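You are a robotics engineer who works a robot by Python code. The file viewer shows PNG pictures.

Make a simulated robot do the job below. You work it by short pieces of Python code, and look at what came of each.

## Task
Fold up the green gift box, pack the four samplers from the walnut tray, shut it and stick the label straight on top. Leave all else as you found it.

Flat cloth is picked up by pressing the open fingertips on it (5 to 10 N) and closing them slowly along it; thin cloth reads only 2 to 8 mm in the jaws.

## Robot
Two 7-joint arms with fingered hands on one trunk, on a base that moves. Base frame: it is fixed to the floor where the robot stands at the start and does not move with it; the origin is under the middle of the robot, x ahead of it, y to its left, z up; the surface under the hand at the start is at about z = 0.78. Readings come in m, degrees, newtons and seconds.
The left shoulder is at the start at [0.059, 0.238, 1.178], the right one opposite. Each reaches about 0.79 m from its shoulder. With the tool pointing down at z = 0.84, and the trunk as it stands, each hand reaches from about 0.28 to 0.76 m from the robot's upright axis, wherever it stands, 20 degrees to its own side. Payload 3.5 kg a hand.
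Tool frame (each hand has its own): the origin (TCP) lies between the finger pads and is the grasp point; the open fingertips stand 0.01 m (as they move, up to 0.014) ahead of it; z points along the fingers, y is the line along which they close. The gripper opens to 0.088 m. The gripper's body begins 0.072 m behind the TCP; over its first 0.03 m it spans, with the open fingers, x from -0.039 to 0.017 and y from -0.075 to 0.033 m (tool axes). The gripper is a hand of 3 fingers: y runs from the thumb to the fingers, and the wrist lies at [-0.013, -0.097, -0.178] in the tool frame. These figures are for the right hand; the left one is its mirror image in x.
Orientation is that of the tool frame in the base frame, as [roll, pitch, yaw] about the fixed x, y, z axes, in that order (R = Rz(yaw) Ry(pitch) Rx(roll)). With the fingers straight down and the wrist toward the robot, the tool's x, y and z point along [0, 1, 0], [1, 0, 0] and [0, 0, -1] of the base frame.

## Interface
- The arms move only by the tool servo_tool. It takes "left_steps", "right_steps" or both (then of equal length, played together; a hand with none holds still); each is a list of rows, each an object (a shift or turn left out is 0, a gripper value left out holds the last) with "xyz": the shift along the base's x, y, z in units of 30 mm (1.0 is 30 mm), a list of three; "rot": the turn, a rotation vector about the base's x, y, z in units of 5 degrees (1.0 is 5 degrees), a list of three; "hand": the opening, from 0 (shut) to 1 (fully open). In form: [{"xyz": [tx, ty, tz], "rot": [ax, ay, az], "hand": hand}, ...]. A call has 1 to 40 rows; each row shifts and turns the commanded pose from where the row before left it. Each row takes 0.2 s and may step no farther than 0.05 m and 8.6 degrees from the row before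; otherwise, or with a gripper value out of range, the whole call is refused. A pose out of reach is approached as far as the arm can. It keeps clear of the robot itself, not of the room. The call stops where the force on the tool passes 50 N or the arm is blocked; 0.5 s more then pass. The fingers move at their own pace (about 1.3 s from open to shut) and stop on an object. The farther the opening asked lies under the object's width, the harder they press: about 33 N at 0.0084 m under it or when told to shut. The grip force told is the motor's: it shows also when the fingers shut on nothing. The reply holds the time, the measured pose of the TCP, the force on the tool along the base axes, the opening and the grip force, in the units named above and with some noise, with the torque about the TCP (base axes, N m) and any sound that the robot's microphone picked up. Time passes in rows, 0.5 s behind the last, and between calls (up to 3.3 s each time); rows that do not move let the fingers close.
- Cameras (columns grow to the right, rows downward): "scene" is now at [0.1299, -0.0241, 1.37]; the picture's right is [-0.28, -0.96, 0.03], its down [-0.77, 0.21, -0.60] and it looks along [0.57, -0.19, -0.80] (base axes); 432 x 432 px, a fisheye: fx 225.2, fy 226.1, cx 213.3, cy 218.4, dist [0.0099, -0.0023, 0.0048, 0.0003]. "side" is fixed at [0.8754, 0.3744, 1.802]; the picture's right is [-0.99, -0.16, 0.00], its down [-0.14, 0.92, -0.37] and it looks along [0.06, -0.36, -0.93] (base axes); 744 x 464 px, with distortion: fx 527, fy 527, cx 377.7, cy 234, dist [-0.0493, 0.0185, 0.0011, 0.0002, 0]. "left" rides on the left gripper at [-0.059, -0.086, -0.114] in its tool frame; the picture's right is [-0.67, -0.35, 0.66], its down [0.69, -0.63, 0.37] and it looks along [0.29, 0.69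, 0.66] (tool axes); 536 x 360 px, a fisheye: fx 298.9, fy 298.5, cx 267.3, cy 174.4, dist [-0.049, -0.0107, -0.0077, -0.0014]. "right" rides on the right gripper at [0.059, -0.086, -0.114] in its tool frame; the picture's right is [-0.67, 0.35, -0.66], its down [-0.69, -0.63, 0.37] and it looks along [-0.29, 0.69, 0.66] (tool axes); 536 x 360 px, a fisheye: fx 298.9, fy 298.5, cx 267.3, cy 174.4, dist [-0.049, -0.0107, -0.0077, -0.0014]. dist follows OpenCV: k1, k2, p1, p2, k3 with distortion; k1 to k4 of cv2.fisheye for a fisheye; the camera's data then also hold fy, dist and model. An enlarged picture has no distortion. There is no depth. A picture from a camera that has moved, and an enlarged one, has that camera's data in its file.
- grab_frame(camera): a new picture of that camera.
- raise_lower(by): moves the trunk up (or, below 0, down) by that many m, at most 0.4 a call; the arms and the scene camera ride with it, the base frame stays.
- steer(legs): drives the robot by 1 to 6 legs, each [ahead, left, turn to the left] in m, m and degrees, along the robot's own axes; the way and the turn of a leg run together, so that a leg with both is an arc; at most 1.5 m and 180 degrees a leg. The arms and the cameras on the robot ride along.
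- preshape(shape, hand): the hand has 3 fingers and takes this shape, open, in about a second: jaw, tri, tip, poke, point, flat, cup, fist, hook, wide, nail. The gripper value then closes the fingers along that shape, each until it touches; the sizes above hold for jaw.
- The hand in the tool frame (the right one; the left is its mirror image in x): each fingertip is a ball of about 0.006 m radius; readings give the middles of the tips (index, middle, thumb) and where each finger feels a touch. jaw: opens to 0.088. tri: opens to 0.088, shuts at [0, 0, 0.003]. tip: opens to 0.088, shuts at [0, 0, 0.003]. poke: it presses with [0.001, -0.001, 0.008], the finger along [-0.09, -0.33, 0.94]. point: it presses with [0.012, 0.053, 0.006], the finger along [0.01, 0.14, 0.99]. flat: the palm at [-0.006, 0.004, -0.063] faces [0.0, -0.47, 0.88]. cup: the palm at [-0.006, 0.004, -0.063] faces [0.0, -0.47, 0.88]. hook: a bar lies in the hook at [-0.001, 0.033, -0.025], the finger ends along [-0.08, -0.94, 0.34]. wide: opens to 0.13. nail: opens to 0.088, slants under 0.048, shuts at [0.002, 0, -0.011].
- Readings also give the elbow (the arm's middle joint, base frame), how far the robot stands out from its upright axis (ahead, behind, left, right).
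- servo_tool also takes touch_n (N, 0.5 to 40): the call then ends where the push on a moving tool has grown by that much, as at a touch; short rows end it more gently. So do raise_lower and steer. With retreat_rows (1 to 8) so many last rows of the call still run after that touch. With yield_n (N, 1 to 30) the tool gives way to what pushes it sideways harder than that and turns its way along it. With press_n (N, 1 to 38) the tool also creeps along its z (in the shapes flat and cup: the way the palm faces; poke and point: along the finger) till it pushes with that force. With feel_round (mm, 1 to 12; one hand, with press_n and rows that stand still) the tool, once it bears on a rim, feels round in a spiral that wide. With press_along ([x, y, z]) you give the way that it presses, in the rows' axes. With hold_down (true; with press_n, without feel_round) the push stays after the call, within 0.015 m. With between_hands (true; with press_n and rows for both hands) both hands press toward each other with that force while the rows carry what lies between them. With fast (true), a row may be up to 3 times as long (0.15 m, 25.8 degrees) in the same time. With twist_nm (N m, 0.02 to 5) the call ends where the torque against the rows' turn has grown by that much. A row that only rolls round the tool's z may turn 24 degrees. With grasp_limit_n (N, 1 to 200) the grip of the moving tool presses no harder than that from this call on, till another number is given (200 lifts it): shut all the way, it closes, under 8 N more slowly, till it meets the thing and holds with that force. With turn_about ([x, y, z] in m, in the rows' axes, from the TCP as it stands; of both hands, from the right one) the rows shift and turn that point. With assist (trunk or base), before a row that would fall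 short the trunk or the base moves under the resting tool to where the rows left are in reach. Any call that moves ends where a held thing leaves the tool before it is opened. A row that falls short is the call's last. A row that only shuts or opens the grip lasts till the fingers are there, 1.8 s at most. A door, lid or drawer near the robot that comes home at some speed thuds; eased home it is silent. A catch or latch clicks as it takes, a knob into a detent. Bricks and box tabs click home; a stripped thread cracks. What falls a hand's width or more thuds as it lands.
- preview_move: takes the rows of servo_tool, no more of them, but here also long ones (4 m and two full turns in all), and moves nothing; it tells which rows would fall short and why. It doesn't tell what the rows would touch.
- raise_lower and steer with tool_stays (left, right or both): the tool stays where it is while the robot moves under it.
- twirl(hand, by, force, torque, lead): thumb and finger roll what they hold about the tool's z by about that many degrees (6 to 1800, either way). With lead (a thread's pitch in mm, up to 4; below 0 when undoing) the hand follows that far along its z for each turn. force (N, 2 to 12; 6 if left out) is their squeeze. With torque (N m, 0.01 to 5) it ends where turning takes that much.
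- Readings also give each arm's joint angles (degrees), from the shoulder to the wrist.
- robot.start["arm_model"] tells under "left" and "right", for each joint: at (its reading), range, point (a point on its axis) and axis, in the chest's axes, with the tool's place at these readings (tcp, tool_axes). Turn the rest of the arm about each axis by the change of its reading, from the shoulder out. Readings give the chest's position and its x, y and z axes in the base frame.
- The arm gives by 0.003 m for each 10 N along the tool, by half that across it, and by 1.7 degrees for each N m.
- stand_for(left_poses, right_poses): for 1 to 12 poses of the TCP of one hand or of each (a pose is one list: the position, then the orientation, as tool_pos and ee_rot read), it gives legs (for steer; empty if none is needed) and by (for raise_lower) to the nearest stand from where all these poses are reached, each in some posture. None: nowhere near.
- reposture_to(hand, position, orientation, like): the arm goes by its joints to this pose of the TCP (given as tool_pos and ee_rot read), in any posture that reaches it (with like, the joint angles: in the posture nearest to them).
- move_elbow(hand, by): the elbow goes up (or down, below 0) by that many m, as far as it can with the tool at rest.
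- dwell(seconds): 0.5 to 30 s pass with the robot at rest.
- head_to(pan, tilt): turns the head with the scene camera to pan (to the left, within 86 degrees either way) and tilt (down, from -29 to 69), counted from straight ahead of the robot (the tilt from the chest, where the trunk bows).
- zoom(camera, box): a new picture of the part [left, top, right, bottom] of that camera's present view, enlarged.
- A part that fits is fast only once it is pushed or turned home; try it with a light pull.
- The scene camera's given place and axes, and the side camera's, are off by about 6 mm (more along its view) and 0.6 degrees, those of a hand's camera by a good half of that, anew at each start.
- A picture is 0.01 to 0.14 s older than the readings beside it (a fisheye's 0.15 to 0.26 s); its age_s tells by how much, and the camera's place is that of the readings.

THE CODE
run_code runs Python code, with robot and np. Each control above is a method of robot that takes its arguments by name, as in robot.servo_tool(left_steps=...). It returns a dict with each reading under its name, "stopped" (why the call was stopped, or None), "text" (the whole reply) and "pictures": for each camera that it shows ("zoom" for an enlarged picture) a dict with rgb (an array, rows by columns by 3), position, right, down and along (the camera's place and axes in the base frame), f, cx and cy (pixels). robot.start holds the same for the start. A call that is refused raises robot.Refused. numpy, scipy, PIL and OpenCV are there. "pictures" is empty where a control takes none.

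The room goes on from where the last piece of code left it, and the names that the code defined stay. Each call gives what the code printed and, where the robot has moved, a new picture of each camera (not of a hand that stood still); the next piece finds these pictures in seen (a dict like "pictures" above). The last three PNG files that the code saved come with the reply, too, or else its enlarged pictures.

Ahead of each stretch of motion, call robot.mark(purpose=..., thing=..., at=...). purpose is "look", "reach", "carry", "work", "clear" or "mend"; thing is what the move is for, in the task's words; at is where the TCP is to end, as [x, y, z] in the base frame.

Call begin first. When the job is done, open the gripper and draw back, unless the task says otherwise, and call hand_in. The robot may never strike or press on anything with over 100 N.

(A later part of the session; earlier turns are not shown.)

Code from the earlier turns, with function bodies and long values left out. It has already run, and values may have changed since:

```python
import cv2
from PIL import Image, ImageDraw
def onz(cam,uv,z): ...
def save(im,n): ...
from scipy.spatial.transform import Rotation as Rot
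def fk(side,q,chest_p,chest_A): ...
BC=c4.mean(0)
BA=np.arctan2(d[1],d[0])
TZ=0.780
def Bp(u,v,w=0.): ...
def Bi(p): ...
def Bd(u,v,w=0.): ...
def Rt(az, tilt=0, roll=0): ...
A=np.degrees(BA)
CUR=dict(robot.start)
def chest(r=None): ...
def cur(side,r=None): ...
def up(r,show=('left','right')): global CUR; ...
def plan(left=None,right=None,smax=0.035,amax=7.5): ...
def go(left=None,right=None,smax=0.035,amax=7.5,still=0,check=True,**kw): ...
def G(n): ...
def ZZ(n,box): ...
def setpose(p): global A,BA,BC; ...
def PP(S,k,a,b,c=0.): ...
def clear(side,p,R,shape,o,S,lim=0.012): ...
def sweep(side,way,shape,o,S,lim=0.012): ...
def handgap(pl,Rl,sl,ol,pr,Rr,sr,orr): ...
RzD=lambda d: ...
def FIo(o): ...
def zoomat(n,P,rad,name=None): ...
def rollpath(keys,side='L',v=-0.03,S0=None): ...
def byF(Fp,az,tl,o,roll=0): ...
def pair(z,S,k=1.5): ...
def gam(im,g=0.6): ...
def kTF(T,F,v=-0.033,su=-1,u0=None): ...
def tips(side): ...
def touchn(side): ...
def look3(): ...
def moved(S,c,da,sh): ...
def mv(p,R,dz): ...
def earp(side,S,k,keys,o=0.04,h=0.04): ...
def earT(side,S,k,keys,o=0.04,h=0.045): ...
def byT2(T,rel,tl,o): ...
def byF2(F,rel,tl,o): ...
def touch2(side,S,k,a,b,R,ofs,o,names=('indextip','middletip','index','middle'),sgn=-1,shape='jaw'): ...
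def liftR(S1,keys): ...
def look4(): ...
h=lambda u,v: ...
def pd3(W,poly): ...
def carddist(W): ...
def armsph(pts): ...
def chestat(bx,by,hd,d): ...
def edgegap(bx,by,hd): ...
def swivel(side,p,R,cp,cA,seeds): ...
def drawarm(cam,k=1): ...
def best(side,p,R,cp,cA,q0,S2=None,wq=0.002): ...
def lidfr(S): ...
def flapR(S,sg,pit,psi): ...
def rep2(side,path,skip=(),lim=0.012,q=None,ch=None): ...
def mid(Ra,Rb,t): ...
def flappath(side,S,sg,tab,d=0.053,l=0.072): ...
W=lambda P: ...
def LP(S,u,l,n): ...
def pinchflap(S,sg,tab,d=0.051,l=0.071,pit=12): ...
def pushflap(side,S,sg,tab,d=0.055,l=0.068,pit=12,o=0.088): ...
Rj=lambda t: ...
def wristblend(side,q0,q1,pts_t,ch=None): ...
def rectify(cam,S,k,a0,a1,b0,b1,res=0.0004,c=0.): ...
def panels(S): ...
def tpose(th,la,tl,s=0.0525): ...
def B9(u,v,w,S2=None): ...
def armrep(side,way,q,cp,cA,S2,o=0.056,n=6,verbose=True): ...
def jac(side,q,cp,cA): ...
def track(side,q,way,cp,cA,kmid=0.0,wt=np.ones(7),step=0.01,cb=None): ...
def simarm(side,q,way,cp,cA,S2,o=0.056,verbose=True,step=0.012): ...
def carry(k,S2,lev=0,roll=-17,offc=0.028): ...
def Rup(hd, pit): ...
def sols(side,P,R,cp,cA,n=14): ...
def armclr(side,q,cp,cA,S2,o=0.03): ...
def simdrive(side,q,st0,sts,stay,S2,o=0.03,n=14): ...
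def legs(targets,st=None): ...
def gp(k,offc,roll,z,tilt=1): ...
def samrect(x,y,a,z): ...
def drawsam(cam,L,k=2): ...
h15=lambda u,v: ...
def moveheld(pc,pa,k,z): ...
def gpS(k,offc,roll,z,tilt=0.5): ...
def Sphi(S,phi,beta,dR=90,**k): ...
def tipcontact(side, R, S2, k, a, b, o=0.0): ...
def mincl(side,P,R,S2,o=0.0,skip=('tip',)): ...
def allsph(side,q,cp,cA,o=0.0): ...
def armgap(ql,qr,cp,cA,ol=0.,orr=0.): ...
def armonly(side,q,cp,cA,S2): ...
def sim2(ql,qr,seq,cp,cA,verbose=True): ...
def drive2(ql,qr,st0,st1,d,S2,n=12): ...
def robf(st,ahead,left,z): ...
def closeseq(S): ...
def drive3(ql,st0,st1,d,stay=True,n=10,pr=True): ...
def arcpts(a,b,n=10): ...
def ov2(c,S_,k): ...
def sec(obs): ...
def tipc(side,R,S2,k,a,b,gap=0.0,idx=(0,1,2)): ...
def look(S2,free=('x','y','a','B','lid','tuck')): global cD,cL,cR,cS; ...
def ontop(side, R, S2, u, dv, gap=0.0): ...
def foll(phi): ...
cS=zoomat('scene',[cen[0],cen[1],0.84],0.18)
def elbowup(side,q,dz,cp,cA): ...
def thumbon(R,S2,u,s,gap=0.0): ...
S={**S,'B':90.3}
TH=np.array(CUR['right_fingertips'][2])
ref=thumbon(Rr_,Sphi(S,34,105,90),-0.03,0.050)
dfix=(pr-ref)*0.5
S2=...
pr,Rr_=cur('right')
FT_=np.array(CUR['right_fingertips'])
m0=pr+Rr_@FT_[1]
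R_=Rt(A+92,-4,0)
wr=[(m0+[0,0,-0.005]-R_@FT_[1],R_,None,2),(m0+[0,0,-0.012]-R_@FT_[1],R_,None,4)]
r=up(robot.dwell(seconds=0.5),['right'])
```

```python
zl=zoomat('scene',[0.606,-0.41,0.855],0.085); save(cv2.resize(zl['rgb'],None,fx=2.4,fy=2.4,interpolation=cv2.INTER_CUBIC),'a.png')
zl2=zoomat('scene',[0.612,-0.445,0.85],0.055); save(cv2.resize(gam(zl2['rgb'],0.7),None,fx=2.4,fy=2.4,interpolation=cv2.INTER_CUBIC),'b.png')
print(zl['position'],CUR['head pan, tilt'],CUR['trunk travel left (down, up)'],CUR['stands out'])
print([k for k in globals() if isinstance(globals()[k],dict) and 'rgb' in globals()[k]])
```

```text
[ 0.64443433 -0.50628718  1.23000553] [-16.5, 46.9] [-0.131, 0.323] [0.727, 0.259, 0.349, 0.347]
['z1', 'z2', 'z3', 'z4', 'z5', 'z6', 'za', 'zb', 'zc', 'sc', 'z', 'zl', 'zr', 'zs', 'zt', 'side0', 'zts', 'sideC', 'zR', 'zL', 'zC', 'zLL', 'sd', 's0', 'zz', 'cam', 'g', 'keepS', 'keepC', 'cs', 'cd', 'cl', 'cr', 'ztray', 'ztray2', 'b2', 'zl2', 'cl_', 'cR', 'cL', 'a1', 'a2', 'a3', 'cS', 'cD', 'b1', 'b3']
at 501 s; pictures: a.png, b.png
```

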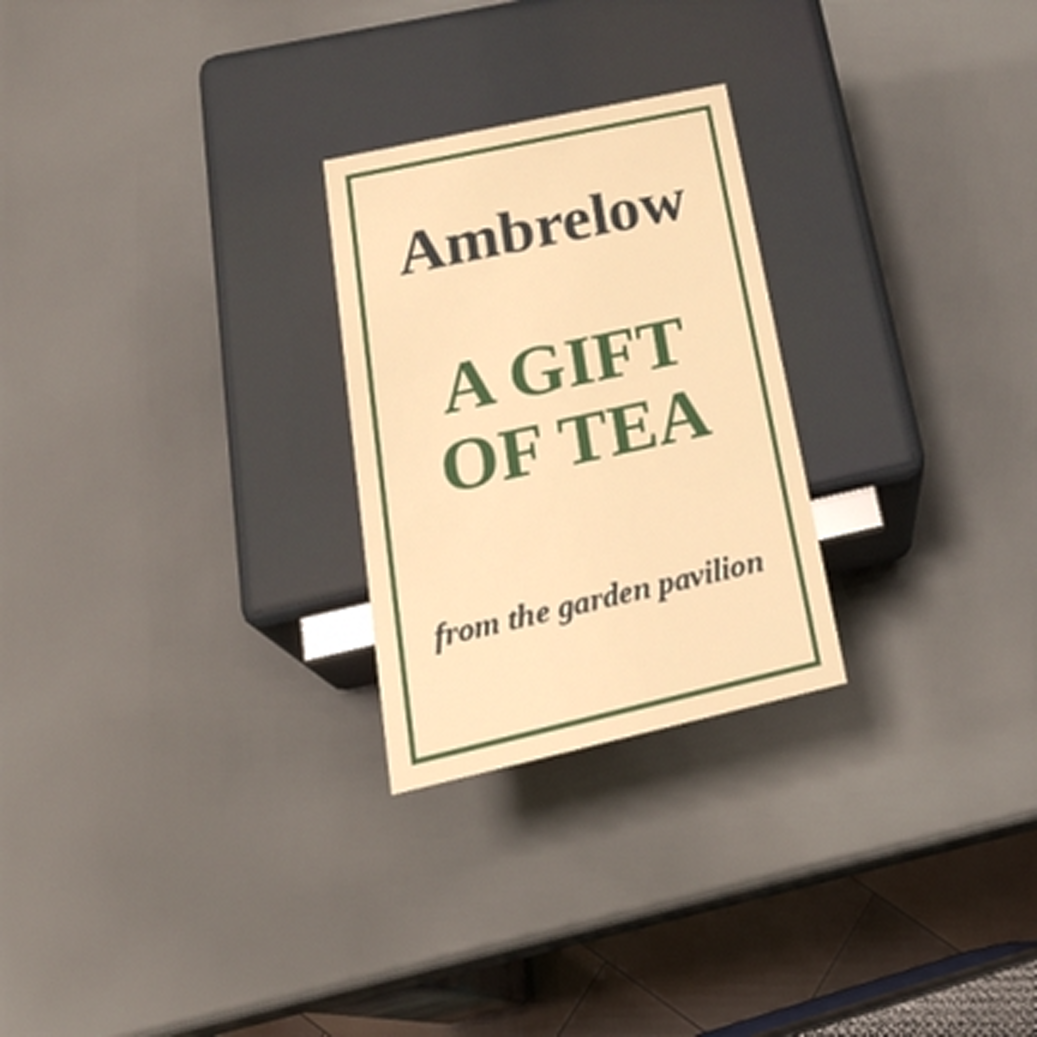

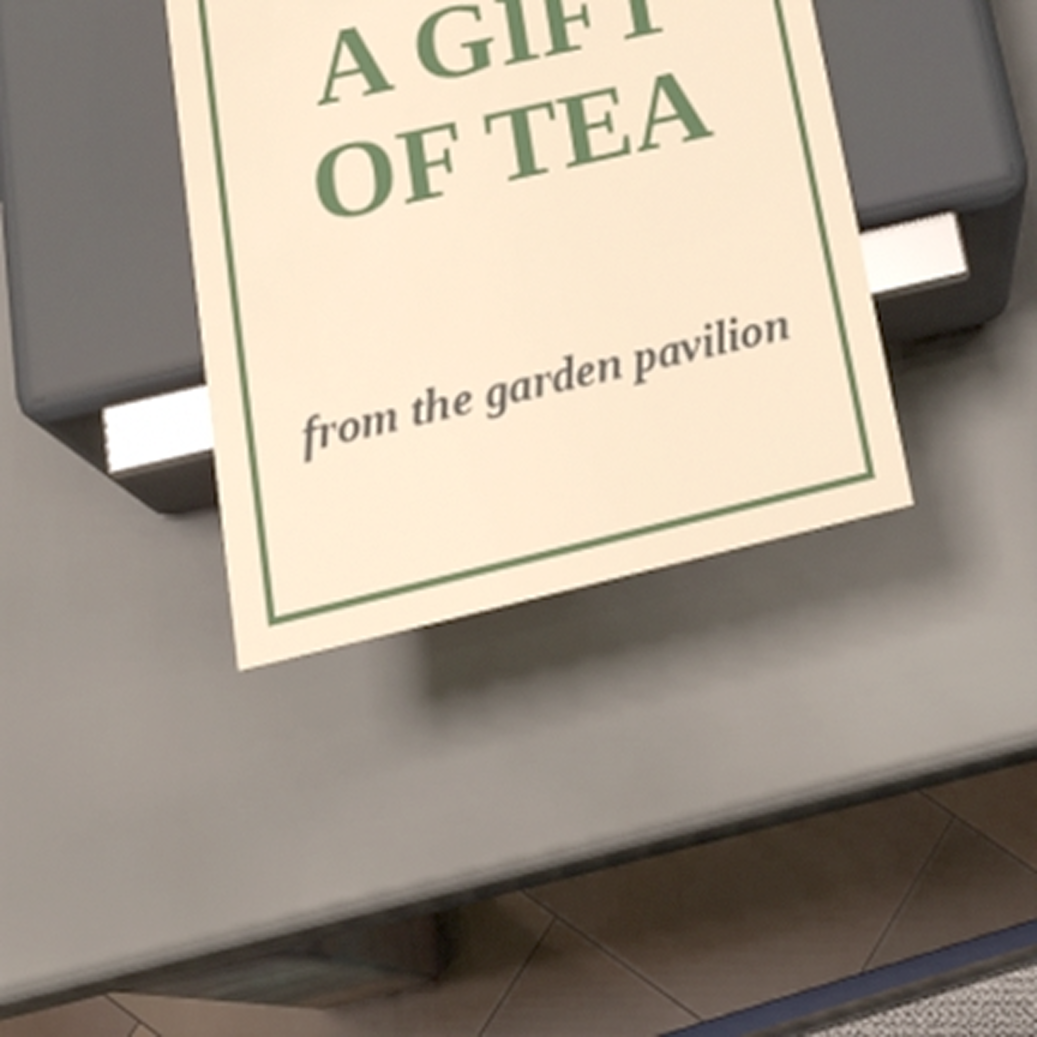

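```python
S=Sphi({**S,'x':0.595,'y':-0.0897,'a':20.1,'B':90},0,86,90); setpose([S['x'],S['y'],np.radians(S['a'])])
LE=np.array([0.6137,-0.4562,0.858]); LH=98.4   # middle of the label's free end, heading
def Lp(across,along,dz=0.): return LE+RzD(LH)@np.array([along,-across,dz])
stn=CUR['robot x, y, heading']; cp,cA=chest()
def ride(P,R,a,b):
    Q=RzD(b[2]-a[2]); return np.array([b[0],b[1],0])+Q@(P-np.array([a[0],a[1],0])),Q@R
RK=Rup(LH,12); RH=Rt(A+165,12,0)
for stb in[(0.70,-0.89,100.),(0.73,-0.89,100.),(0.70,-0.87,104.)]:
    print('=====',stb)
    Ppre,Rpre=ride(Lp(0,-0.035,0.085),RK,stb,stn); pl,Rl=cur('left'); pr,Rr_=cur('right')
    ql,qr=sim2(CUR['left_joint angles'],CUR['right_joint angles'],[('lift',(pl+[0,0,0.06],Rl),(pr+[0,0,0.03],Rr_),S),('mid',((pl+Ppre)/2+[-0.02,0,0.06],mid(Rl,Rpre,0.5)),(Bp(0.04,0.0,0.16),mid(Rr_,RH,0.6)),S),('pre',(Ppre,Rpre),(Bp(0.07,0.03,0.17),RH),S)],cp,cA)
    cpb,cAb=chestat(*stb,0.12)
    ql,qr=sim2(ql,qr,[('down',(Lp(0,-0.03,0),RK),None,S),('pick',(Lp(0,0.011,0),RK),None,S),('peel',(Lp(0,-0.01,0.06),RK),None,S)],cpb,cAb)
    e_=fk('left',ql,cpb,cAb)[2]; print('wrist/elbow in robot frame',[(RzD(-stb[2])@(e_[k]-[stb[0],stb[1],0])).round(2) for k in(3,4,5)])
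    RL_=Rup(A+90,26)
    ql,qr=sim2(ql,qr,[('over',(Bp(0.02,-0.05,0.14),RL_),None,S),('lay',(Bp(0.02,-0.04,0.108),RL_),(Bp(0.02,0.05,0.092),RH),S),('out',(Bp(0.02,-0.09,0.11),RL_),None,S)],cp,cA)
```

```text
===== (0.7, -0.89, 100.0)
lift    | l [78, 24, -18, 70, 82, -87, -5] e[0.32, -0.37, 0.94] [539, 86, 168, 109] | r [79, 27, -35, 97, 85, -128, 93] e[0.86, -0.27, 0.94] [141, 120, 140, 104] gap 0.069
mid     | l [84, 36, -37, 108, 103, -123, -8] e[0.28, -0.37, 0.99] [475, 123, 179, 128] | r [75, 31, -14, 84, 99, -109, 23] e[0.9, -0.28, 0.94] [113, 125, 151, 100] gap 0.106
pre     | l [110, 29, -73, 137, 119, -144, 1] e[0.36, -0.34, 1.09] [454, 186, 125, 189] | r [85, 28, -7, 52, 118, -119, -16] e[0.87, -0.26, 0.99] [114, 140, 200, 107] gap 0.158
down    | l [90, 25, -81, 133, 98, -148, -3] e[0.38, -0.54, 0.99] [514, 320, 130, 164] gap 0.159
pick    | l [82, 27, -73, 127, 89, -144, -20] e[0.36, -0.55, 0.96] [492, 312, 95, 138] gap 0.164
peel    | l [97, 29, -73, 132, 108, -147, -8] e[0.38, -0.53, 1.04] [499, 315, 108, 154] gap 0.159
wrist/elbow in robot frame [array([0.41, 0.26, 1.04]), array([0.38, 0.16, 1.04]), array([0.28, 0.  , 1.05])]
over    | l [95, 9, -51, 79, 97, -140, -43] e[0.43, -0.34, 0.99] [314, 131, 89, 159] gap 0.074
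lay     | l [91, 8, -51, 77, 89, -135, -49] e[0.43, -0.35, 0.97] [310, 108, 88, 140] | r [83, 20, -7, 45, 105, -107, -29] e[0.83, -0.27, 0.96] [137, 84, 156, 127] gap 0.051
out     | l [92, 9, -55, 87, 100, -143, -33] e[0.43, -0.35, 0.97] [310, 111, 87, 139] gap 0.05
===== (0.73, -0.89, 100.0)
lift    | l [78, 24, -18, 70, 82, -87, -5] e[0.32, -0.37, 0.94] [539, 86, 168, 109] | r [79, 27, -35, 97, 85, -128, 93] e[0.86, -0.27, 0.94] [141, 120, 140, 104] gap 0.069
mid     | l [83, 37, -36, 109, 103, -122, -9] e[0.27, -0.38, 0.98] [489, 123, 179, 129] | r [75, 31, -14, 84, 99, -109, 23] e[0.9, -0.28, 0.94] [113, 125, 151, 100] gap 0.113
pre     | l [107, 35, -72, 141, 119, -145, -1] e[0.32, -0.35, 1.08] [475, 185, 125, 193] | r [85, 28, -7, 52, 118, -119, -16] e[0.87, -0.26, 0.99] [114, 140, 200, 107] gap 0.187
down    | l [85, 31, -79, 137, 96, -149, -7] e[0.38, -0.55, 0.98] [514, 327, 130, 155] gap 0.189
pick    | l [78, 32, -70, 131, 87, -143, -25] e[0.36, -0.57, 0.95] [492, 320, 95, 133] gap 0.194
peel    | l [93, 34, -70, 137, 107, -147, -10] e[0.37, -0.54, 1.03] [499, 321, 108, 147] gap 0.189
wrist/elbow in robot frame [array([0.41, 0.29, 1.03]), array([0.38, 0.2 , 1.03]), array([0.28, 0.03, 1.05])]
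over    | l [95, 9, -51, 79, 97, -141, -43] e[0.43, -0.34, 0.99] [314, 130, 89, 158] gap 0.074
lay     | l [91, 8, -51, 77, 89, -135, -49] e[0.43, -0.35, 0.97] [310, 108, 88, 139] | r [83, 20, -7, 45, 105, -107, -29] e[0.83, -0.27, 0.96] [137, 84, 156, 127] gap 0.051
out     | l [92, 8, -55, 87, 100, -144, -33] e[0.43, -0.35, 0.97] [310, 111, 86, 138] gap 0.05
===== (0.7, -0.87, 104.0)
lift    | l [78, 24, -18, 70, 82, -87, -5] e[0.32, -0.37, 0.94] [539, 86, 168, 109] | r [79, 27, -35, 97, 85, -128, 93] e[0.86, -0.27, 0.94] [141, 120, 140, 104] gap 0.069
mid     | l [84, 35, -38, 110, 102, -122, -8] e[0.29, -0.37, 0.98] [468, 123, 179, 128] | r [75, 31, -14, 84, 99, -109, 23] e[0.9, -0.28, 0.94] [113, 125, 151, 100] gap 0.109
pre     | l [112, 25, -74, 136, 119, -143, 1] e[0.38, -0.34, 1.1] [448, 188, 125, 185] | r [85, 28, -7, 52, 118, -119, -16] e[0.87, -0.26, 0.99] [114, 140, 200, 107] gap 0.14
down    | l [93, 21, -83, 132, 98, -146, -3] e[0.39, -0.53, 1.0] [514, 319, 130, 164] gap 0.143
pick    | l [85, 23, -76, 127, 89, -143, -19] e[0.37, -0.54, 0.97] [492, 310, 95, 141] gap 0.146
peel    | l [100, 24, -74, 132, 108, -145, -7] e[0.38, -0.53, 1.05] [499, 313, 108, 157] gap 0.142
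wrist/elbow in robot frame [array([0.41, 0.23, 1.05]), array([0.38, 0.14, 1.05]), array([ 0.26, -0.01,  1.05])]
over    | l [96, 10, -52, 79, 97, -139, -43] e[0.43, -0.34, 1.0] [314, 133, 89, 163] gap 0.074
lay     | l [92, 8, -52, 78, 89, -134, -49] e[0.43, -0.35, 0.98] [310, 109, 92, 144] | r [83, 20, -7, 45, 105, -107, -29] e[0.83, -0.27, 0.96] [137, 84, 156, 127] gap 0.051
out     | l [93, 9, -56, 87, 100, -142, -34] e[0.43, -0.35, 0.98] [310, 113, 91, 143] gap 0.05
at 501 s; pictures: none, as the robot has not moved
```

```python
for stb in[(0.72,-0.89,100.),(0.76,-0.895,100.),(0.80,-0.90,100.)]:
    Ppre,Rpre=ride(Lp(0,-0.035,0.085),RK,stb,stn); pl,Rl=cur('left')
    way=[(pl+[0,0,0.06],Rl,None),((pl+Ppre)/2+[-0.02,0,0.06],mid(Rl,Rpre,0.5),None),(Ppre,Rpre,None)]+[(*ride(P_,RK,stb,stn),None) for P_ in(Lp(0,-0.03,0),Lp(0,0.011,0),Lp(0,-0.01,0.06))]
    st_=plan(way,None,0.045,8); t=robot.preview_move(**st_)['text']; print(stb,len(st_['left_steps']),t[:400].replace('\n',' | '))
    print([q_.round(0) for q_ in track('left',CUR['left_joint angles'],[w_[:2] for w_ in way],cp,cA,step=0.02)[2:]])
```

```text
(0.72, -0.89, 100.0) 23 every row is in reach | left fingertips at the last pose, as now bent (base frame): [[0.554, -0.286, 0.917], [0.569, -0.284, 0.913], [0.561, -0.286, 0.916]]
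[array([ 108.,   33.,  -72.,  140.,  119., -145.,   -0.]), array([  92.,   29.,  -80.,  137.,  101., -149.,   -2.]), array([  83.,   31.,  -71.,  132.,   92., -146.,  -19.]), array([  99.,   33.,  -71.,  136.,  111., -147.,   -7.])]
(0.76, -0.895, 100.0) 23 every row is in reach | left fingertips at the last pose, as now bent (base frame): [[0.514, -0.281, 0.917], [0.529, -0.278, 0.913], [0.521, -0.281, 0.916]]
[array([ 102.,   41.,  -68.,  144.,  117., -146.,   -6.]), array([  83.,   37.,  -75.,  142.,   97., -150.,  -10.]), array([  76.,   37.,  -65.,  136.,   87., -144.,  -29.]), array([  91.,   40.,  -66.,  141.,  108., -148.,  -14.])]
(0.8, -0.9, 100.0) 23 left hand would fall short: row 18, 19 (row 18: joint 4 at its end (1 is at the shoulder); short by 0.006 m and 3.0 degrees; another posture of the arm reaches the last pose; with assist the robot looks for a place from which the rows are in reach) | left fingertips at the last pose, as now bent (base frame): [[0.474, -0.276, 0.917], [0.489, -0.273, 0.913], [0.481, -0.276, 0.916]]
[array([  93.,   49.,  -61.,  144.,  115., -146.,  -14.]), array([  71.,   44.,  -64.,  144.,   91., -149.,  -24.]), array([  67.,   43.,  -57.,  138.,   82., -140.,  -42.]), array([  82.,   47.,  -58.,  144.,  105., -147.,  -24.])]
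at 504 s; pictures: scene, right, side
```

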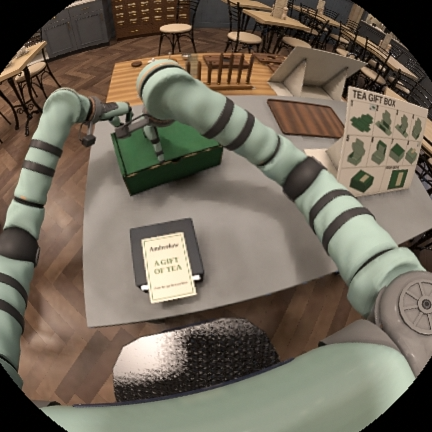

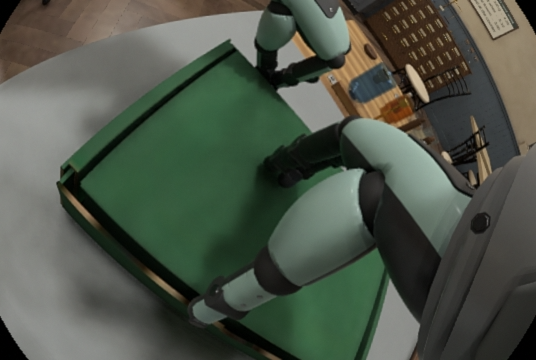

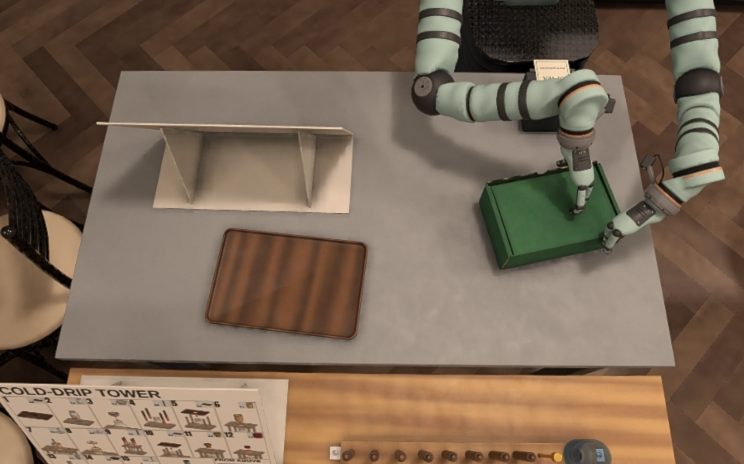

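```python
pl,Rl=cur('left'); pr,Rr_=cur('right')
robot.mark(purpose='clear',thing='the shut box',at=[float(v) for v in pr+[0,0,0.04]])
r=go(left=[(pl+Bd(-0.002,0.008,0.02),Rl,None,2),(pl+Bd(-0.01,0.005,0.065),Rl,None,2)],right=[(pr+[0,0,0.012],Rr_,None,2),(pr+Bd(0.01,0.005,0.04),mid(Rr_,RH,0.15),None,2)])
Sa=look(Sphi(S,2,86,90),('x','y','a','B','lid'))
save(cv2.resize(gam(cS['rgb'],0.7),None,fx=2,fy=2,interpolation=cv2.INTER_CUBIC),'c.png')
```

```text
t 505.9 stopped: None
   left joints allow a turn about the tool's z of : [40.0, -150.0]
   right joints allow a turn about the tool's z of : [100.0, -120.0]
   left [0.4831, -0.0306, 0.915] box [-0.0848  0.094   0.135 ] rot [168.0, -9.9, 130.6] F [-0.1, -0.5, 1.7] open 0.0 grip 24.6 q [77.9, 25.6, -17.6, 70.7, 83.7, -87.5, -4.2]
   right [0.5858, -0.1267, 0.9129] box [-0.0214 -0.0316  0.1329] rot [-177.8, -1.4, -146.9] F [-0.1, -1.0, -0.1] open 0.0878 grip 0.1 q [77.5, 29.0, -30.9, 98.4, 85.4, -120.7, 77.5]
{'x': 0.5941, 'y': -0.09, 'a': 20.5, 'B': 89.9, 'lid': 90.3} sd [0.  0.  0.1 0.1 0.3] n 496 med 0.36
phi -0.2 [('hinge', array([0.0782, 0.0793])), ('crease', array([-0.0728,  0.0787])), ('tip', array([-0.0775,  0.0069])), ('Ftop', array([-0.0815,  0.0775]))]
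at 507 s; pictures: scene, right, left, side, a.png, b.png, c.png
```

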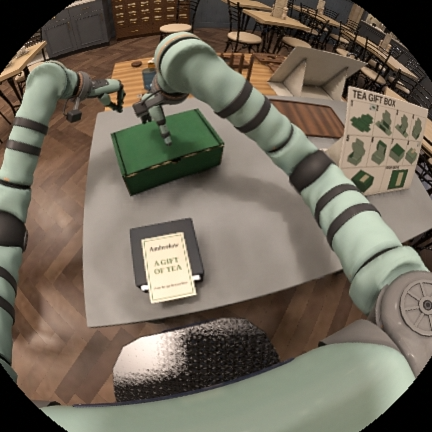

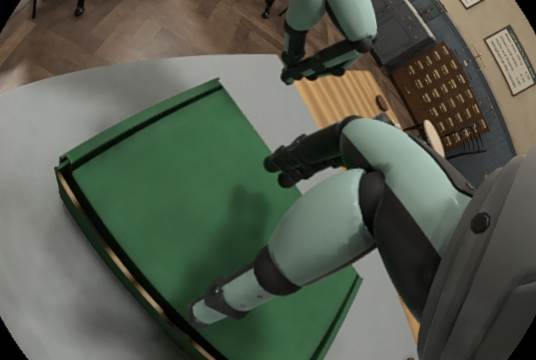

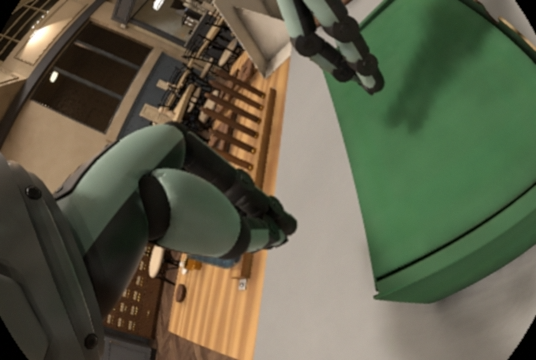

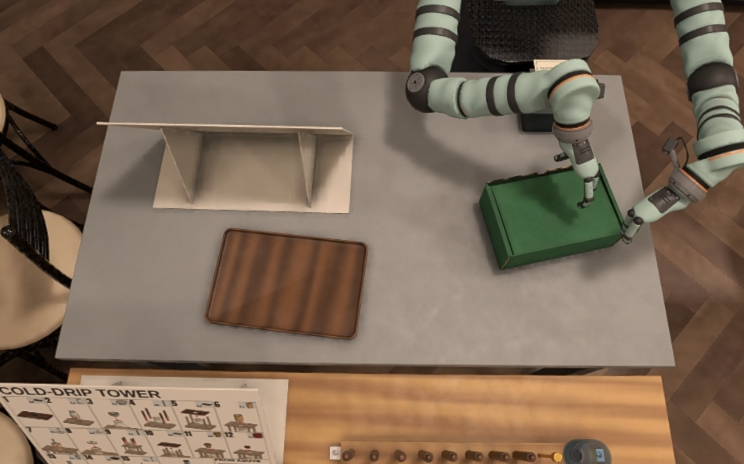

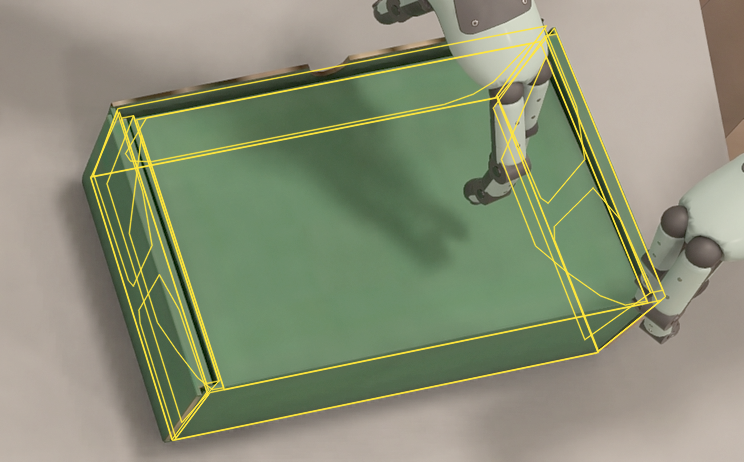

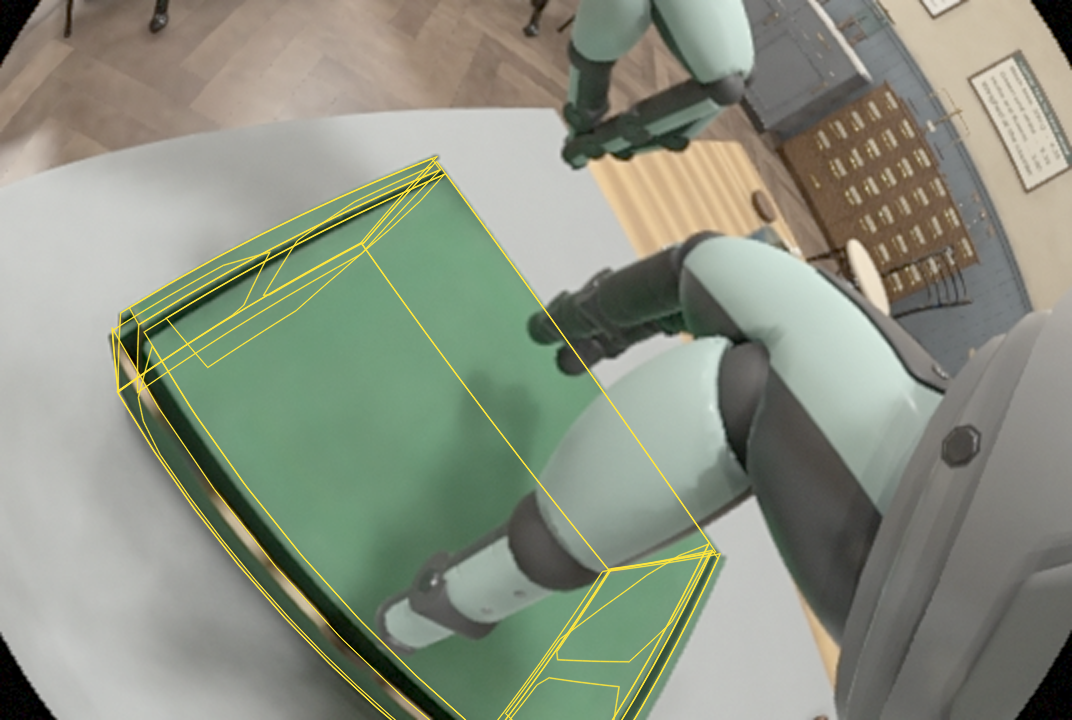

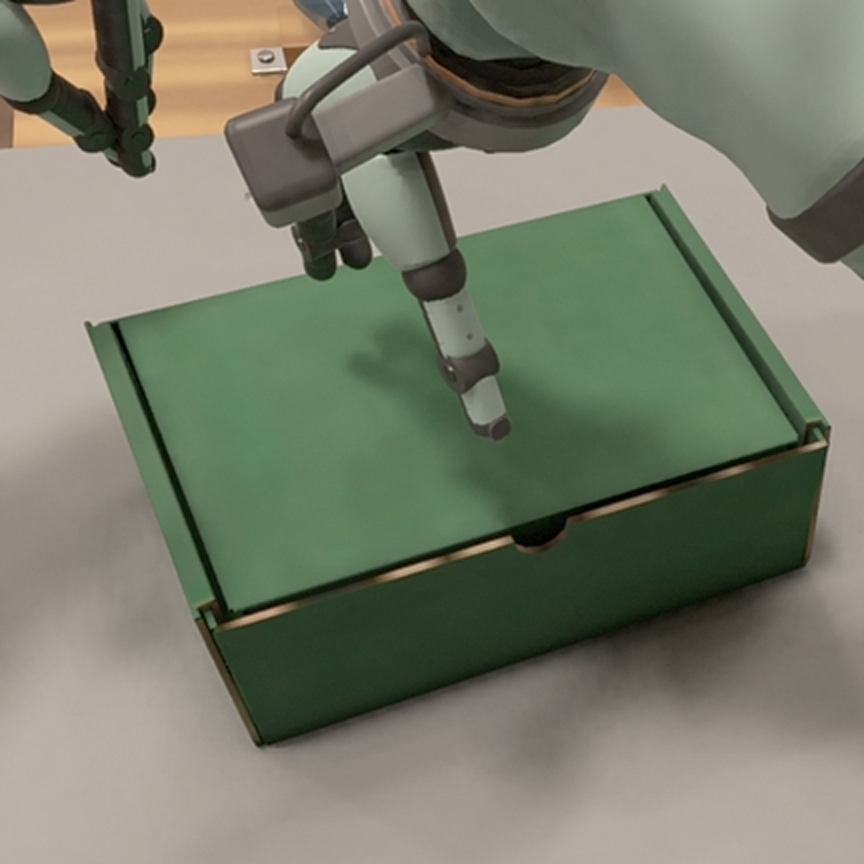

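```python
cD=G('side'); cS=G('scene')
save(cD['rgb'],'a.png')
z=zoomat('side',Lp(0,0.057,0),0.10); save(z['rgb'],'b.png')
zc=zoomat('side',[1.23,-0.14,0.91],0.26); save(zc['rgb'],'c.png')
print(z['rgb'].shape, zc['rgb'].shape)
print(BC,np.degrees(BA),TZ)
```

```text
(462, 744, 3) (462, 744, 3)
[ 0.595  -0.0897  0.    ] 20.1 0.78
at 510 s; pictures: a.png, b.png, c.png
```

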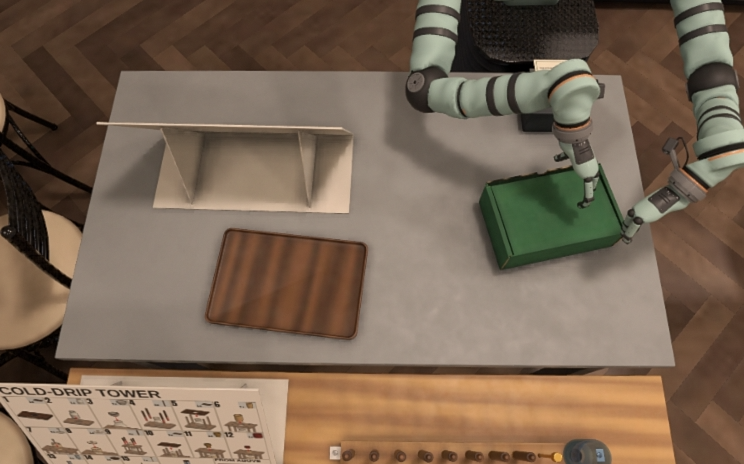

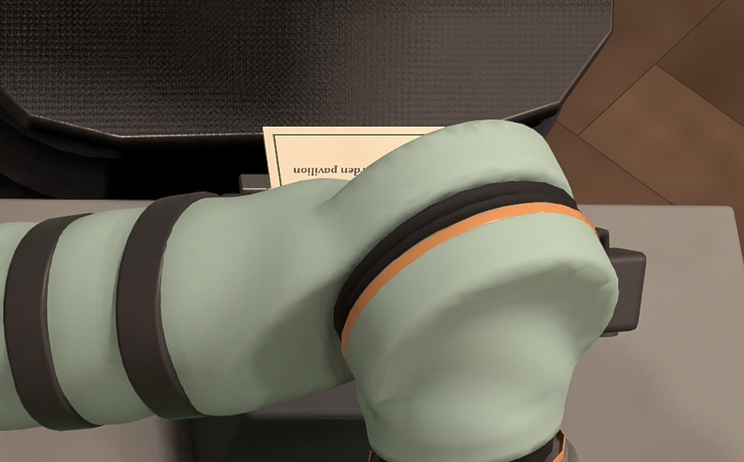

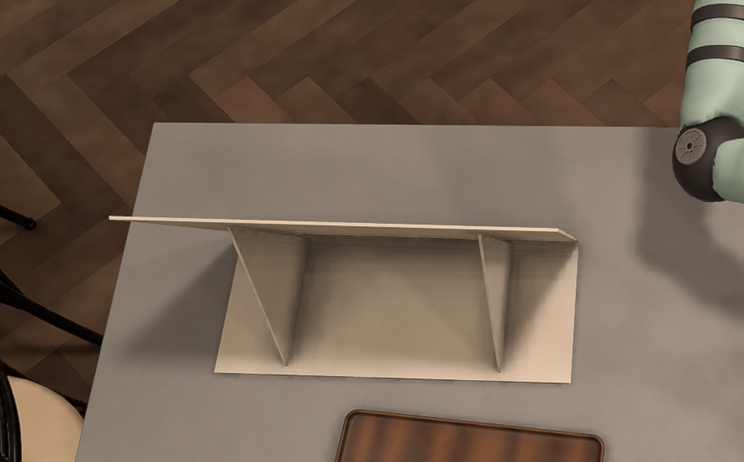

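```python
save(np.array(Image.fromarray(cS['rgb']).resize((864,864),Image.LANCZOS)),'a.png')
zc=zoomat('scene',[1.23,-0.14,0.91],0.26); save(zc['rgb'],'b.png')
print(CUR['robot x, y, heading'])
print([k for k in CUR.keys()])
```

```text
[0.6648, -0.7118, 100.2]
['stopped', 'time_s', 'left_tool_pos', 'left_ee_rot', 'left_force', 'left_wrist_torque', 'left_opening', 'left_grip_force', 'left_shape', 'left_fingertips', 'left_joint angles', 'left_elbow', 'right_tool_pos', 'right_ee_rot', 'right_force', 'right_wrist_torque', 'right_opening', 'right_grip_force', 'right_shape', 'right_fingertips', 'right_joint angles', 'right_elbow', 'trunk travel left (down, up)', 'robot x, y, heading', 'stands out', 'chest position', 'chest axes', 'head pan, tilt', 'arm_model', "left joints allow a turn about the tool's z of", "right joints allow a turn about the tool's z of", 'left_mean force', 'left_still pressing with', 'right_mean force', 'right_touch', 'left_touch', 'right_still pressing with', 'stopped in row 2 (right hand)', 'stopped in row 4 (left hand)', 'stopped in row 7 (left hand)', 'heard', 'stopped in row 3 (left hand)', 'stopped in row 5 (right hand)']
at 512 s; pictures: a.png, b.png
```

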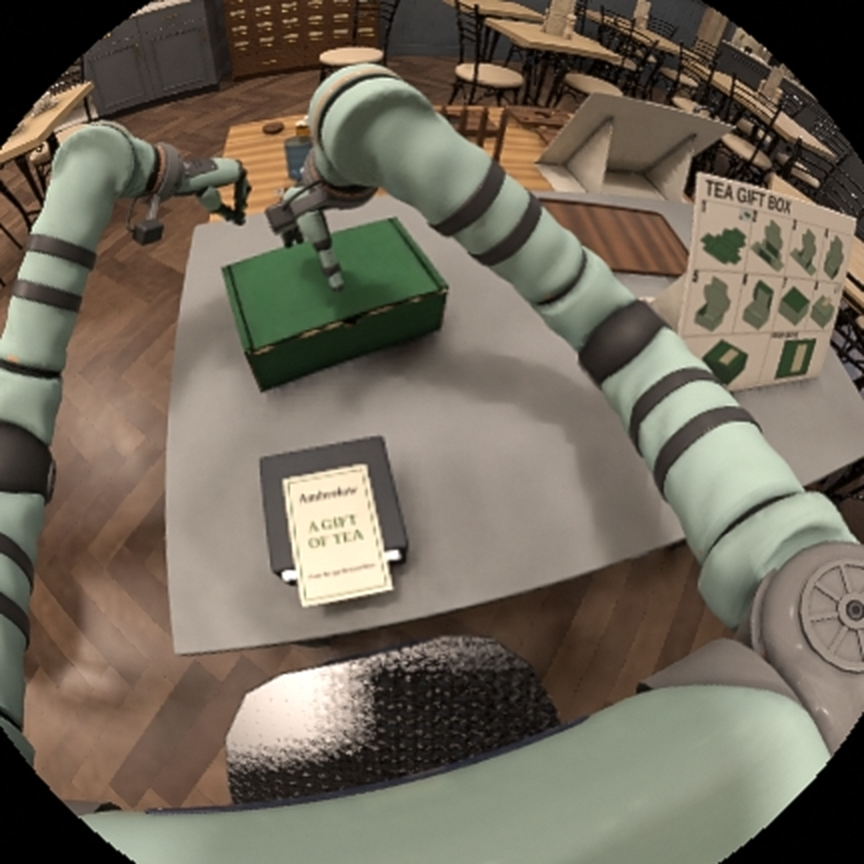

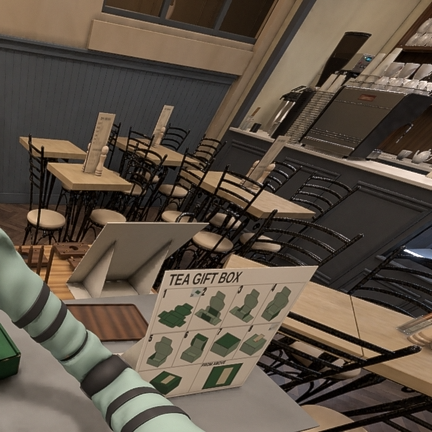

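```python
z1=ZZ('scene',[345,160,420,200]); save(np.array(Image.fromarray(z1['rgb']).resize((864,864),Image.LANCZOS)),'a.png')
z2=ZZ('scene',[120,210,220,310]); save(np.array(Image.fromarray(z2['rgb']).resize((864,864),Image.LANCZOS)),'b.png')
z3=ZZ('scene',[105,95,235,205]); save(np.array(Image.fromarray(z3['rgb']).resize((864,864),Image.LANCZOS)),'c.png')
```

```text
at 515 s; pictures: a.png, b.png, c.png
```

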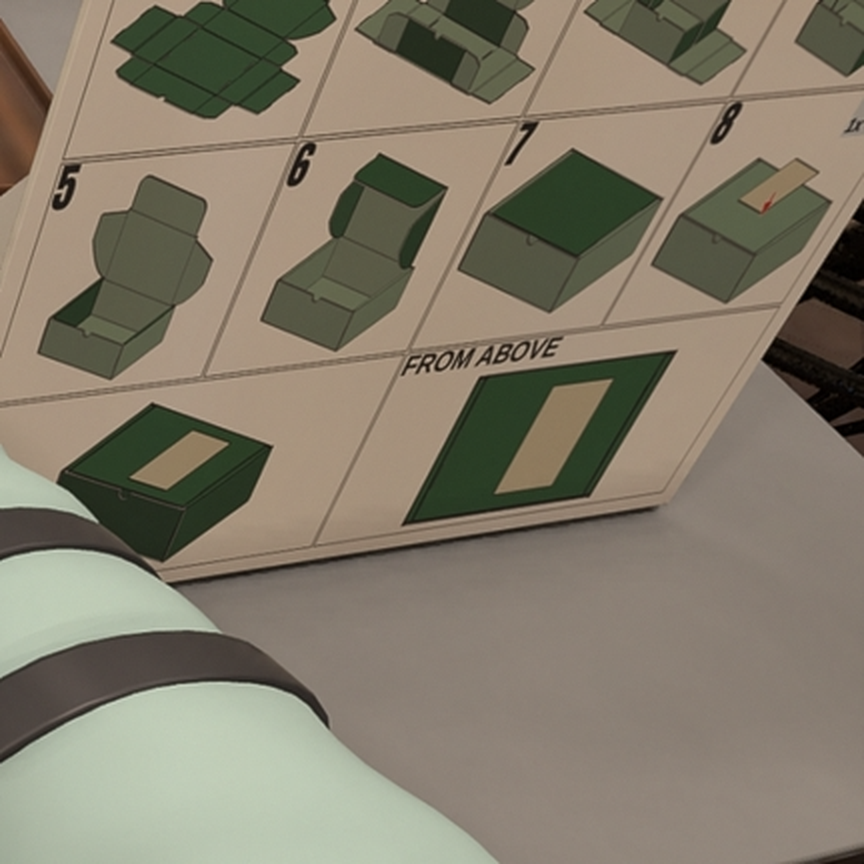

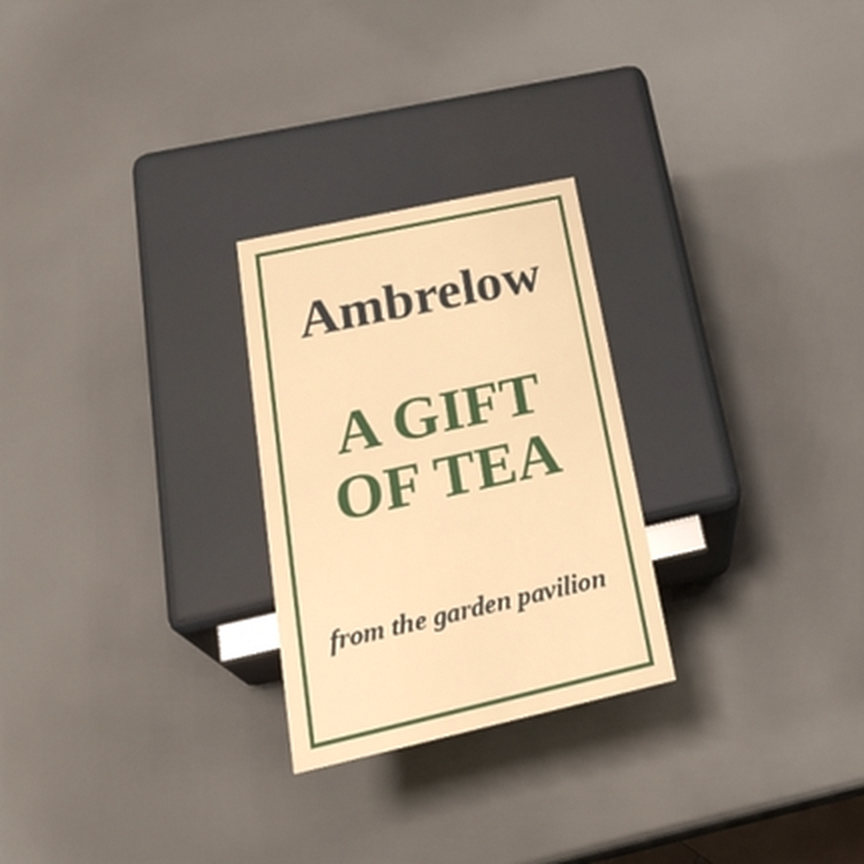

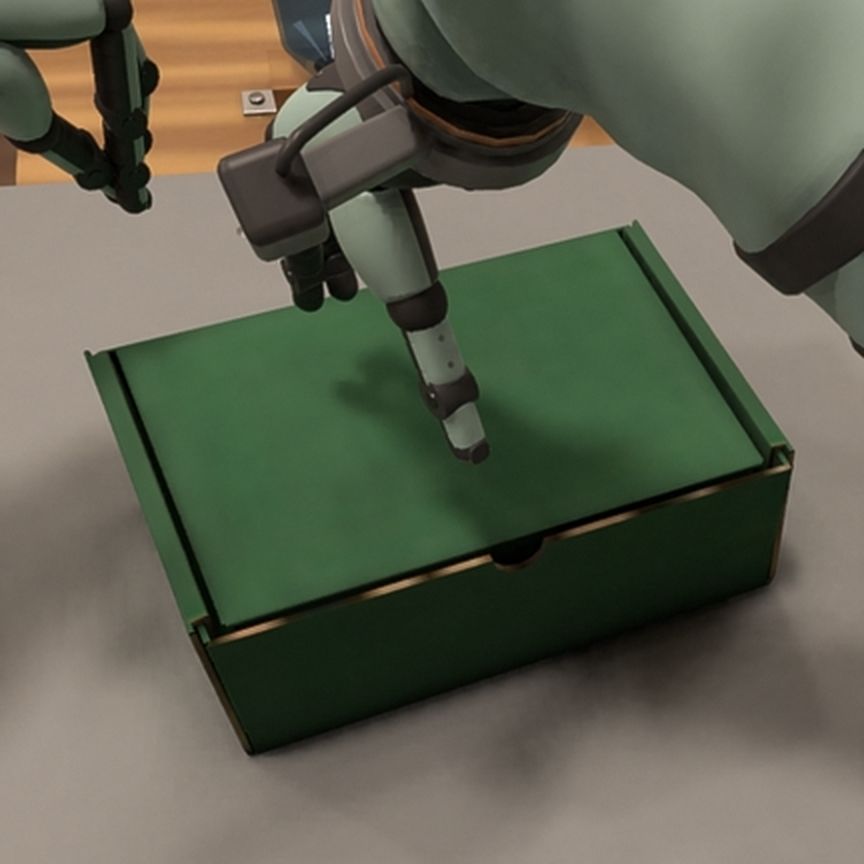

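```python
import cv2
src=np.float32([[481,377],[677,350],[589,497],[402,526]]); dst=np.float32([[-0.122,0.08],[0.122,0.08],[0.122,-0.08],[-0.122,-0.08]])
Hh=cv2.getPerspectiveTransform(src,dst); lab=cv2.perspectiveTransform(np.float32([[[556,386],[612,378],[551,487],[496,494]]]),Hh)[0]; print(lab.round(4),lab.mean(0).round(4))
# label corners from the scene zoom
for zz in (0.856,0.858,0.860):
    Pc=np.array([onz(z2,np.array(p)/2-0.25,zz) for p in [(236,241),(574,177),(676,681),(293,773)]]); 
    d=(Pc[0]+Pc[1]-Pc[2]-Pc[3])/2
    print(zz,((Pc[2]+Pc[3])/2).round(4),np.degrees(np.arctan2(d[1],d[0])).round(2),np.linalg.norm(d).round(4),np.linalg.norm(Pc[1]-Pc[0]).round(4),np.linalg.norm(Pc[2]-Pc[3]).round(4))
stb=(0.70,-0.90,100.0)
RK=Rup(LH,12); RH=Rt(A+165,12,0)
pl,Rl=cur('left'); pr,Rr=cur('right')
Ppre,Rpre=ride(Lp(0,-0.035,0.085),RK,stb,stn); print(Ppre,Bi(Ppre))
cp,cA=chest()
ql=np.array(CUR['left_joint angles']); qr=np.array(CUR['right_joint angles'])
via=(pl+Ppre)/2+[-0.02,0,0.06]
ql1,qr1=sim2(ql,qr,[('via',(via,mid(Rl,Rpre,0.5)),(Bp(0.04,0,0.16),mid(Rr,RH,0.5)),S),('pre',(Ppre,Rpre),(Bp(0.07,0.03,0.17),RH),S)],cp,cA)
cpb,cAb=chestat(*stb,0.12)
ql2,qr2=sim2(ql1,qr1,[('down',(Lp(0,-0.03,0),RK),None,S),('in',(Lp(0,0.011,0),RK),None,S),('off',(Lp(0,-0.01,0.06),RK),None,S)],cpb,cAb)
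```

```text
[[-0.0155  0.0585]
 [ 0.0548  0.0586]
 [ 0.0581 -0.0601]
 [-0.0147 -0.0583]] [ 0.0207 -0.0003]
0.856 [ 0.615  -0.4566  0.856 ] 98.36 0.1152 0.0768 0.0767
0.858 [ 0.6152 -0.4569  0.858 ] 98.36 0.1145 0.0764 0.0763
0.86 [ 0.6153 -0.4571  0.86  ] 98.36 0.1139 0.076 0.0759
[ 0.58218511 -0.30291042  0.943     ] [-0.08530622 -0.19582072  0.163     ]
via     | l [89, 37, -36, 105, 108, -124, -8] e[0.28, -0.37, 1.01] [481, 134, 187, 135] | r [75, 31, -15, 85, 98, -109, 25] e[0.9, -0.28, 0.94] [112, 131, 167, 102] gap 0.101
pre     | l [108, 30, -72, 135, 118, -145, -2] e[0.35, -0.34, 1.08] [454, 211, 125, 206] | r [85, 28, -7, 52, 118, -119, -16] e[0.87, -0.26, 0.99] [113, 140, 200, 107] gap 0.159
down    | l [88, 25, -79, 131, 96, -148, -7] e[0.38, -0.55, 0.98] [514, 328, 130, 157] gap 0.159
in      | l [81, 27, -71, 125, 87, -143, -24] e[0.36, -0.56, 0.95] [492, 319, 95, 135] gap 0.164
off     | l [95, 29, -71, 131, 107, -147, -11] e[0.37, -0.54, 1.03] [499, 321, 108, 149] gap 0.16
at 515 s; pictures: none, as the robot has not moved
```

```python
WL=[(via,mid(Rl,Rpre,0.5),0.028/0.088),(Ppre,Rpre,0.028/0.088)]
WR=[(Bp(0.04,0,0.16),mid(Rr,RH,0.5),0.045/0.088),(Bp(0.07,0.03,0.17),RH,0.045/0.088)]
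sweep('left',WL,'jaw',0.02,S,0.05); sweep('right',WR,'jaw',0.07,S,0.05)
st=plan(WL,WR,0.035,7.5); print(len(st['left_steps']))
print(robot.preview_move(**st)['text'])
# per-row gaps
pL,RL=cur('left'); pR,RR_=cur('right'); qa,qb=ql.copy(),qr.copy()
for a,b in zip(st['left_steps'],st['right_steps']):
    pL=pL+np.array(a['xyz'])*0.03; RL=Rot.from_rotvec(np.array(a['rot'])*5,degrees=True).as_matrix()@RL
    pR=pR+np.array(b['xyz'])*0.03; RR_=Rot.from_rotvec(np.array(b['rot'])*5,degrees=True).as_matrix()@RR_
    qa=track('left',qa,[(pL,RL)],cp,cA)[-1]; qb=track('right',qb,[(pR,RR_)],cp,cA)[-1]
    print(pL.round(3),pR.round(3),round(armgap(qa,qb,cp,cA),3),qa.round(0),qb.round(0))
```

```text
left {'indextip/B': (50, np.float64(0.0)), 'thumbtip/B': (44, np.float64(0.0)), 'indextip/lid': (50, np.float64(0.0)), 'thumbtip/lid': (44, np.float64(0.0)), 'thumbtip/dL': (45, np.float64(0.0)), 'thumbtip/oL': (45, np.float64(0.0)), 'thumbtip/sL': (44, np.float64(0.0)), 'thumbtip/iL': (44, np.float64(0.0)), 'index/disp': (47, np.float64(2.0)), 'middle/disp': (47, np.float64(2.0)), 'index/label': (46, np.float64(2.0)), 'middle/label': (46, np.float64(2.0))}
right {'thumbtip/F': (48, np.float64(0.0)), 'indextip/lid': (41, np.float64(0.0)), 'middletip/lid': (41, np.float64(0.0)), 'thumbtip/lid': (45, np.float64(0.0)), 'thumbtip/tuck': (45, np.float64(0.0))}
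18
every row is in reach
left fingertips at the last pose, as now bent (base frame): [[0.576, -0.3, 0.943], [0.591, -0.298, 0.939], [0.583, -0.3, 0.943]]
right fingertips at the last pose, as now bent (base frame): [[0.604, -0.046, 0.957], [0.602, -0.032, 0.957], [0.701, -0.032, 0.938]]
[ 0.486 -0.046  0.923] [ 0.591 -0.121  0.916] 0.06 [ 78.  26. -19.  74.  85. -92.  -6.] [  76.   29.  -29.   97.   85. -117.   70.]
[ 0.49  -0.061  0.931] [ 0.596 -0.115  0.919] 0.047 [ 79.  28. -21.  78.  88. -96.  -6.] [  76.   30.  -27.   97.   85. -115.   64.]
[ 0.493 -0.076  0.94 ] [ 0.601 -0.11   0.922] 0.037 [  80.   29.  -23.   82.   90. -101.   -7.] [  75.   30.  -25.   96.   86. -113.   58.]
[ 0.496 -0.091  0.948] [ 0.607 -0.104  0.925] 0.036 [  81.   30.  -25.   86.   92. -105.   -7.] [  75.   30.  -23.   94.   88. -112.   53.]
[ 0.5   -0.106  0.956] [ 0.612 -0.099  0.928] 0.041 [  82.   31.  -27.   90.   95. -109.   -7.] [  74.   31.  -21.   93.   89. -110.   47.]
[ 0.503 -0.121  0.964] [ 0.617 -0.093  0.931] 0.05 [  83.   33.  -29.   94.   98. -113.   -8.] [  74.   31.  -20.   91.   91. -109.   41.]
[ 0.506 -0.136  0.973] [ 0.622 -0.087  0.934] 0.064 [  85.   34.  -31.   98.  101. -117.   -8.] [  74.   31.  -18.   89.   93. -109.   36.]
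[ 0.509 -0.152  0.981] [ 0.627 -0.082  0.937] 0.082 [  87.   35.  -34.  101.  104. -121.   -8.] [  74.   31.  -16.   87.   95. -108.   30.]
[ 0.513 -0.167  0.989] [ 0.633 -0.076  0.94 ] 0.101 [  89.   37.  -36.  105.  108. -124.   -8.] [  75.   31.  -15.   85.   98. -108.   25.]
[ 0.52  -0.182  0.984] [ 0.635 -0.072  0.941] 0.118 [  90.   37.  -39.  109.  109. -127.   -8.] [  75.   31.  -14.   82.  100. -109.   20.]
[ 0.528 -0.197  0.979] [ 0.637 -0.067  0.942] 0.131 [  91.   37.  -43.  113.  110. -129.   -8.] [  76.   31.  -13.   79.  102. -109.   15.]
[ 0.536 -0.212  0.974] [ 0.639 -0.063  0.943] 0.145 [  92.   37.  -46.  117.  111. -132.   -8.] [  76.   30.  -11.   76.  104. -110.   10.]
[ 0.544 -0.227  0.969] [ 0.641 -0.059  0.944] 0.159 [  94.   36.  -50.  121.  112. -134.   -7.] [  77.   30.  -11.   73.  107. -111.    6.]
[ 0.551 -0.242  0.963] [ 0.642 -0.055  0.946] 0.175 [  96.   36.  -54.  124.  113. -137.   -6.] [  78.   30.  -10.   70.  109. -112.    1.]
[ 0.559 -0.258  0.958] [ 0.644 -0.05   0.947] 0.192 [  99.   35.  -58.  127.  114. -139.   -6.] [  80.   29.   -9.   66.  111. -113.   -3.]
[ 0.567 -0.273  0.953] [ 0.646 -0.046  0.948] 0.193 [ 102.   34.  -63.  130.  115. -141.   -4.] [  81.   29.   -8.   62.  114. -115.   -7.]
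[ 0.574 -0.288  0.948] [ 0.648 -0.042  0.949] 0.176 [ 105.   32.  -68.  133.  117. -143.   -3.] [  83.   29.   -7.   57.  116. -117.  -12.]
[ 0.582 -0.303  0.943] [ 0.65  -0.037  0.95 ] 0.159 [ 108.   30.  -72.  135.  118. -145.   -2.] [  85.   28.   -7.   52.  118. -119.  -16.]
at 517 s; pictures: scene, side
```

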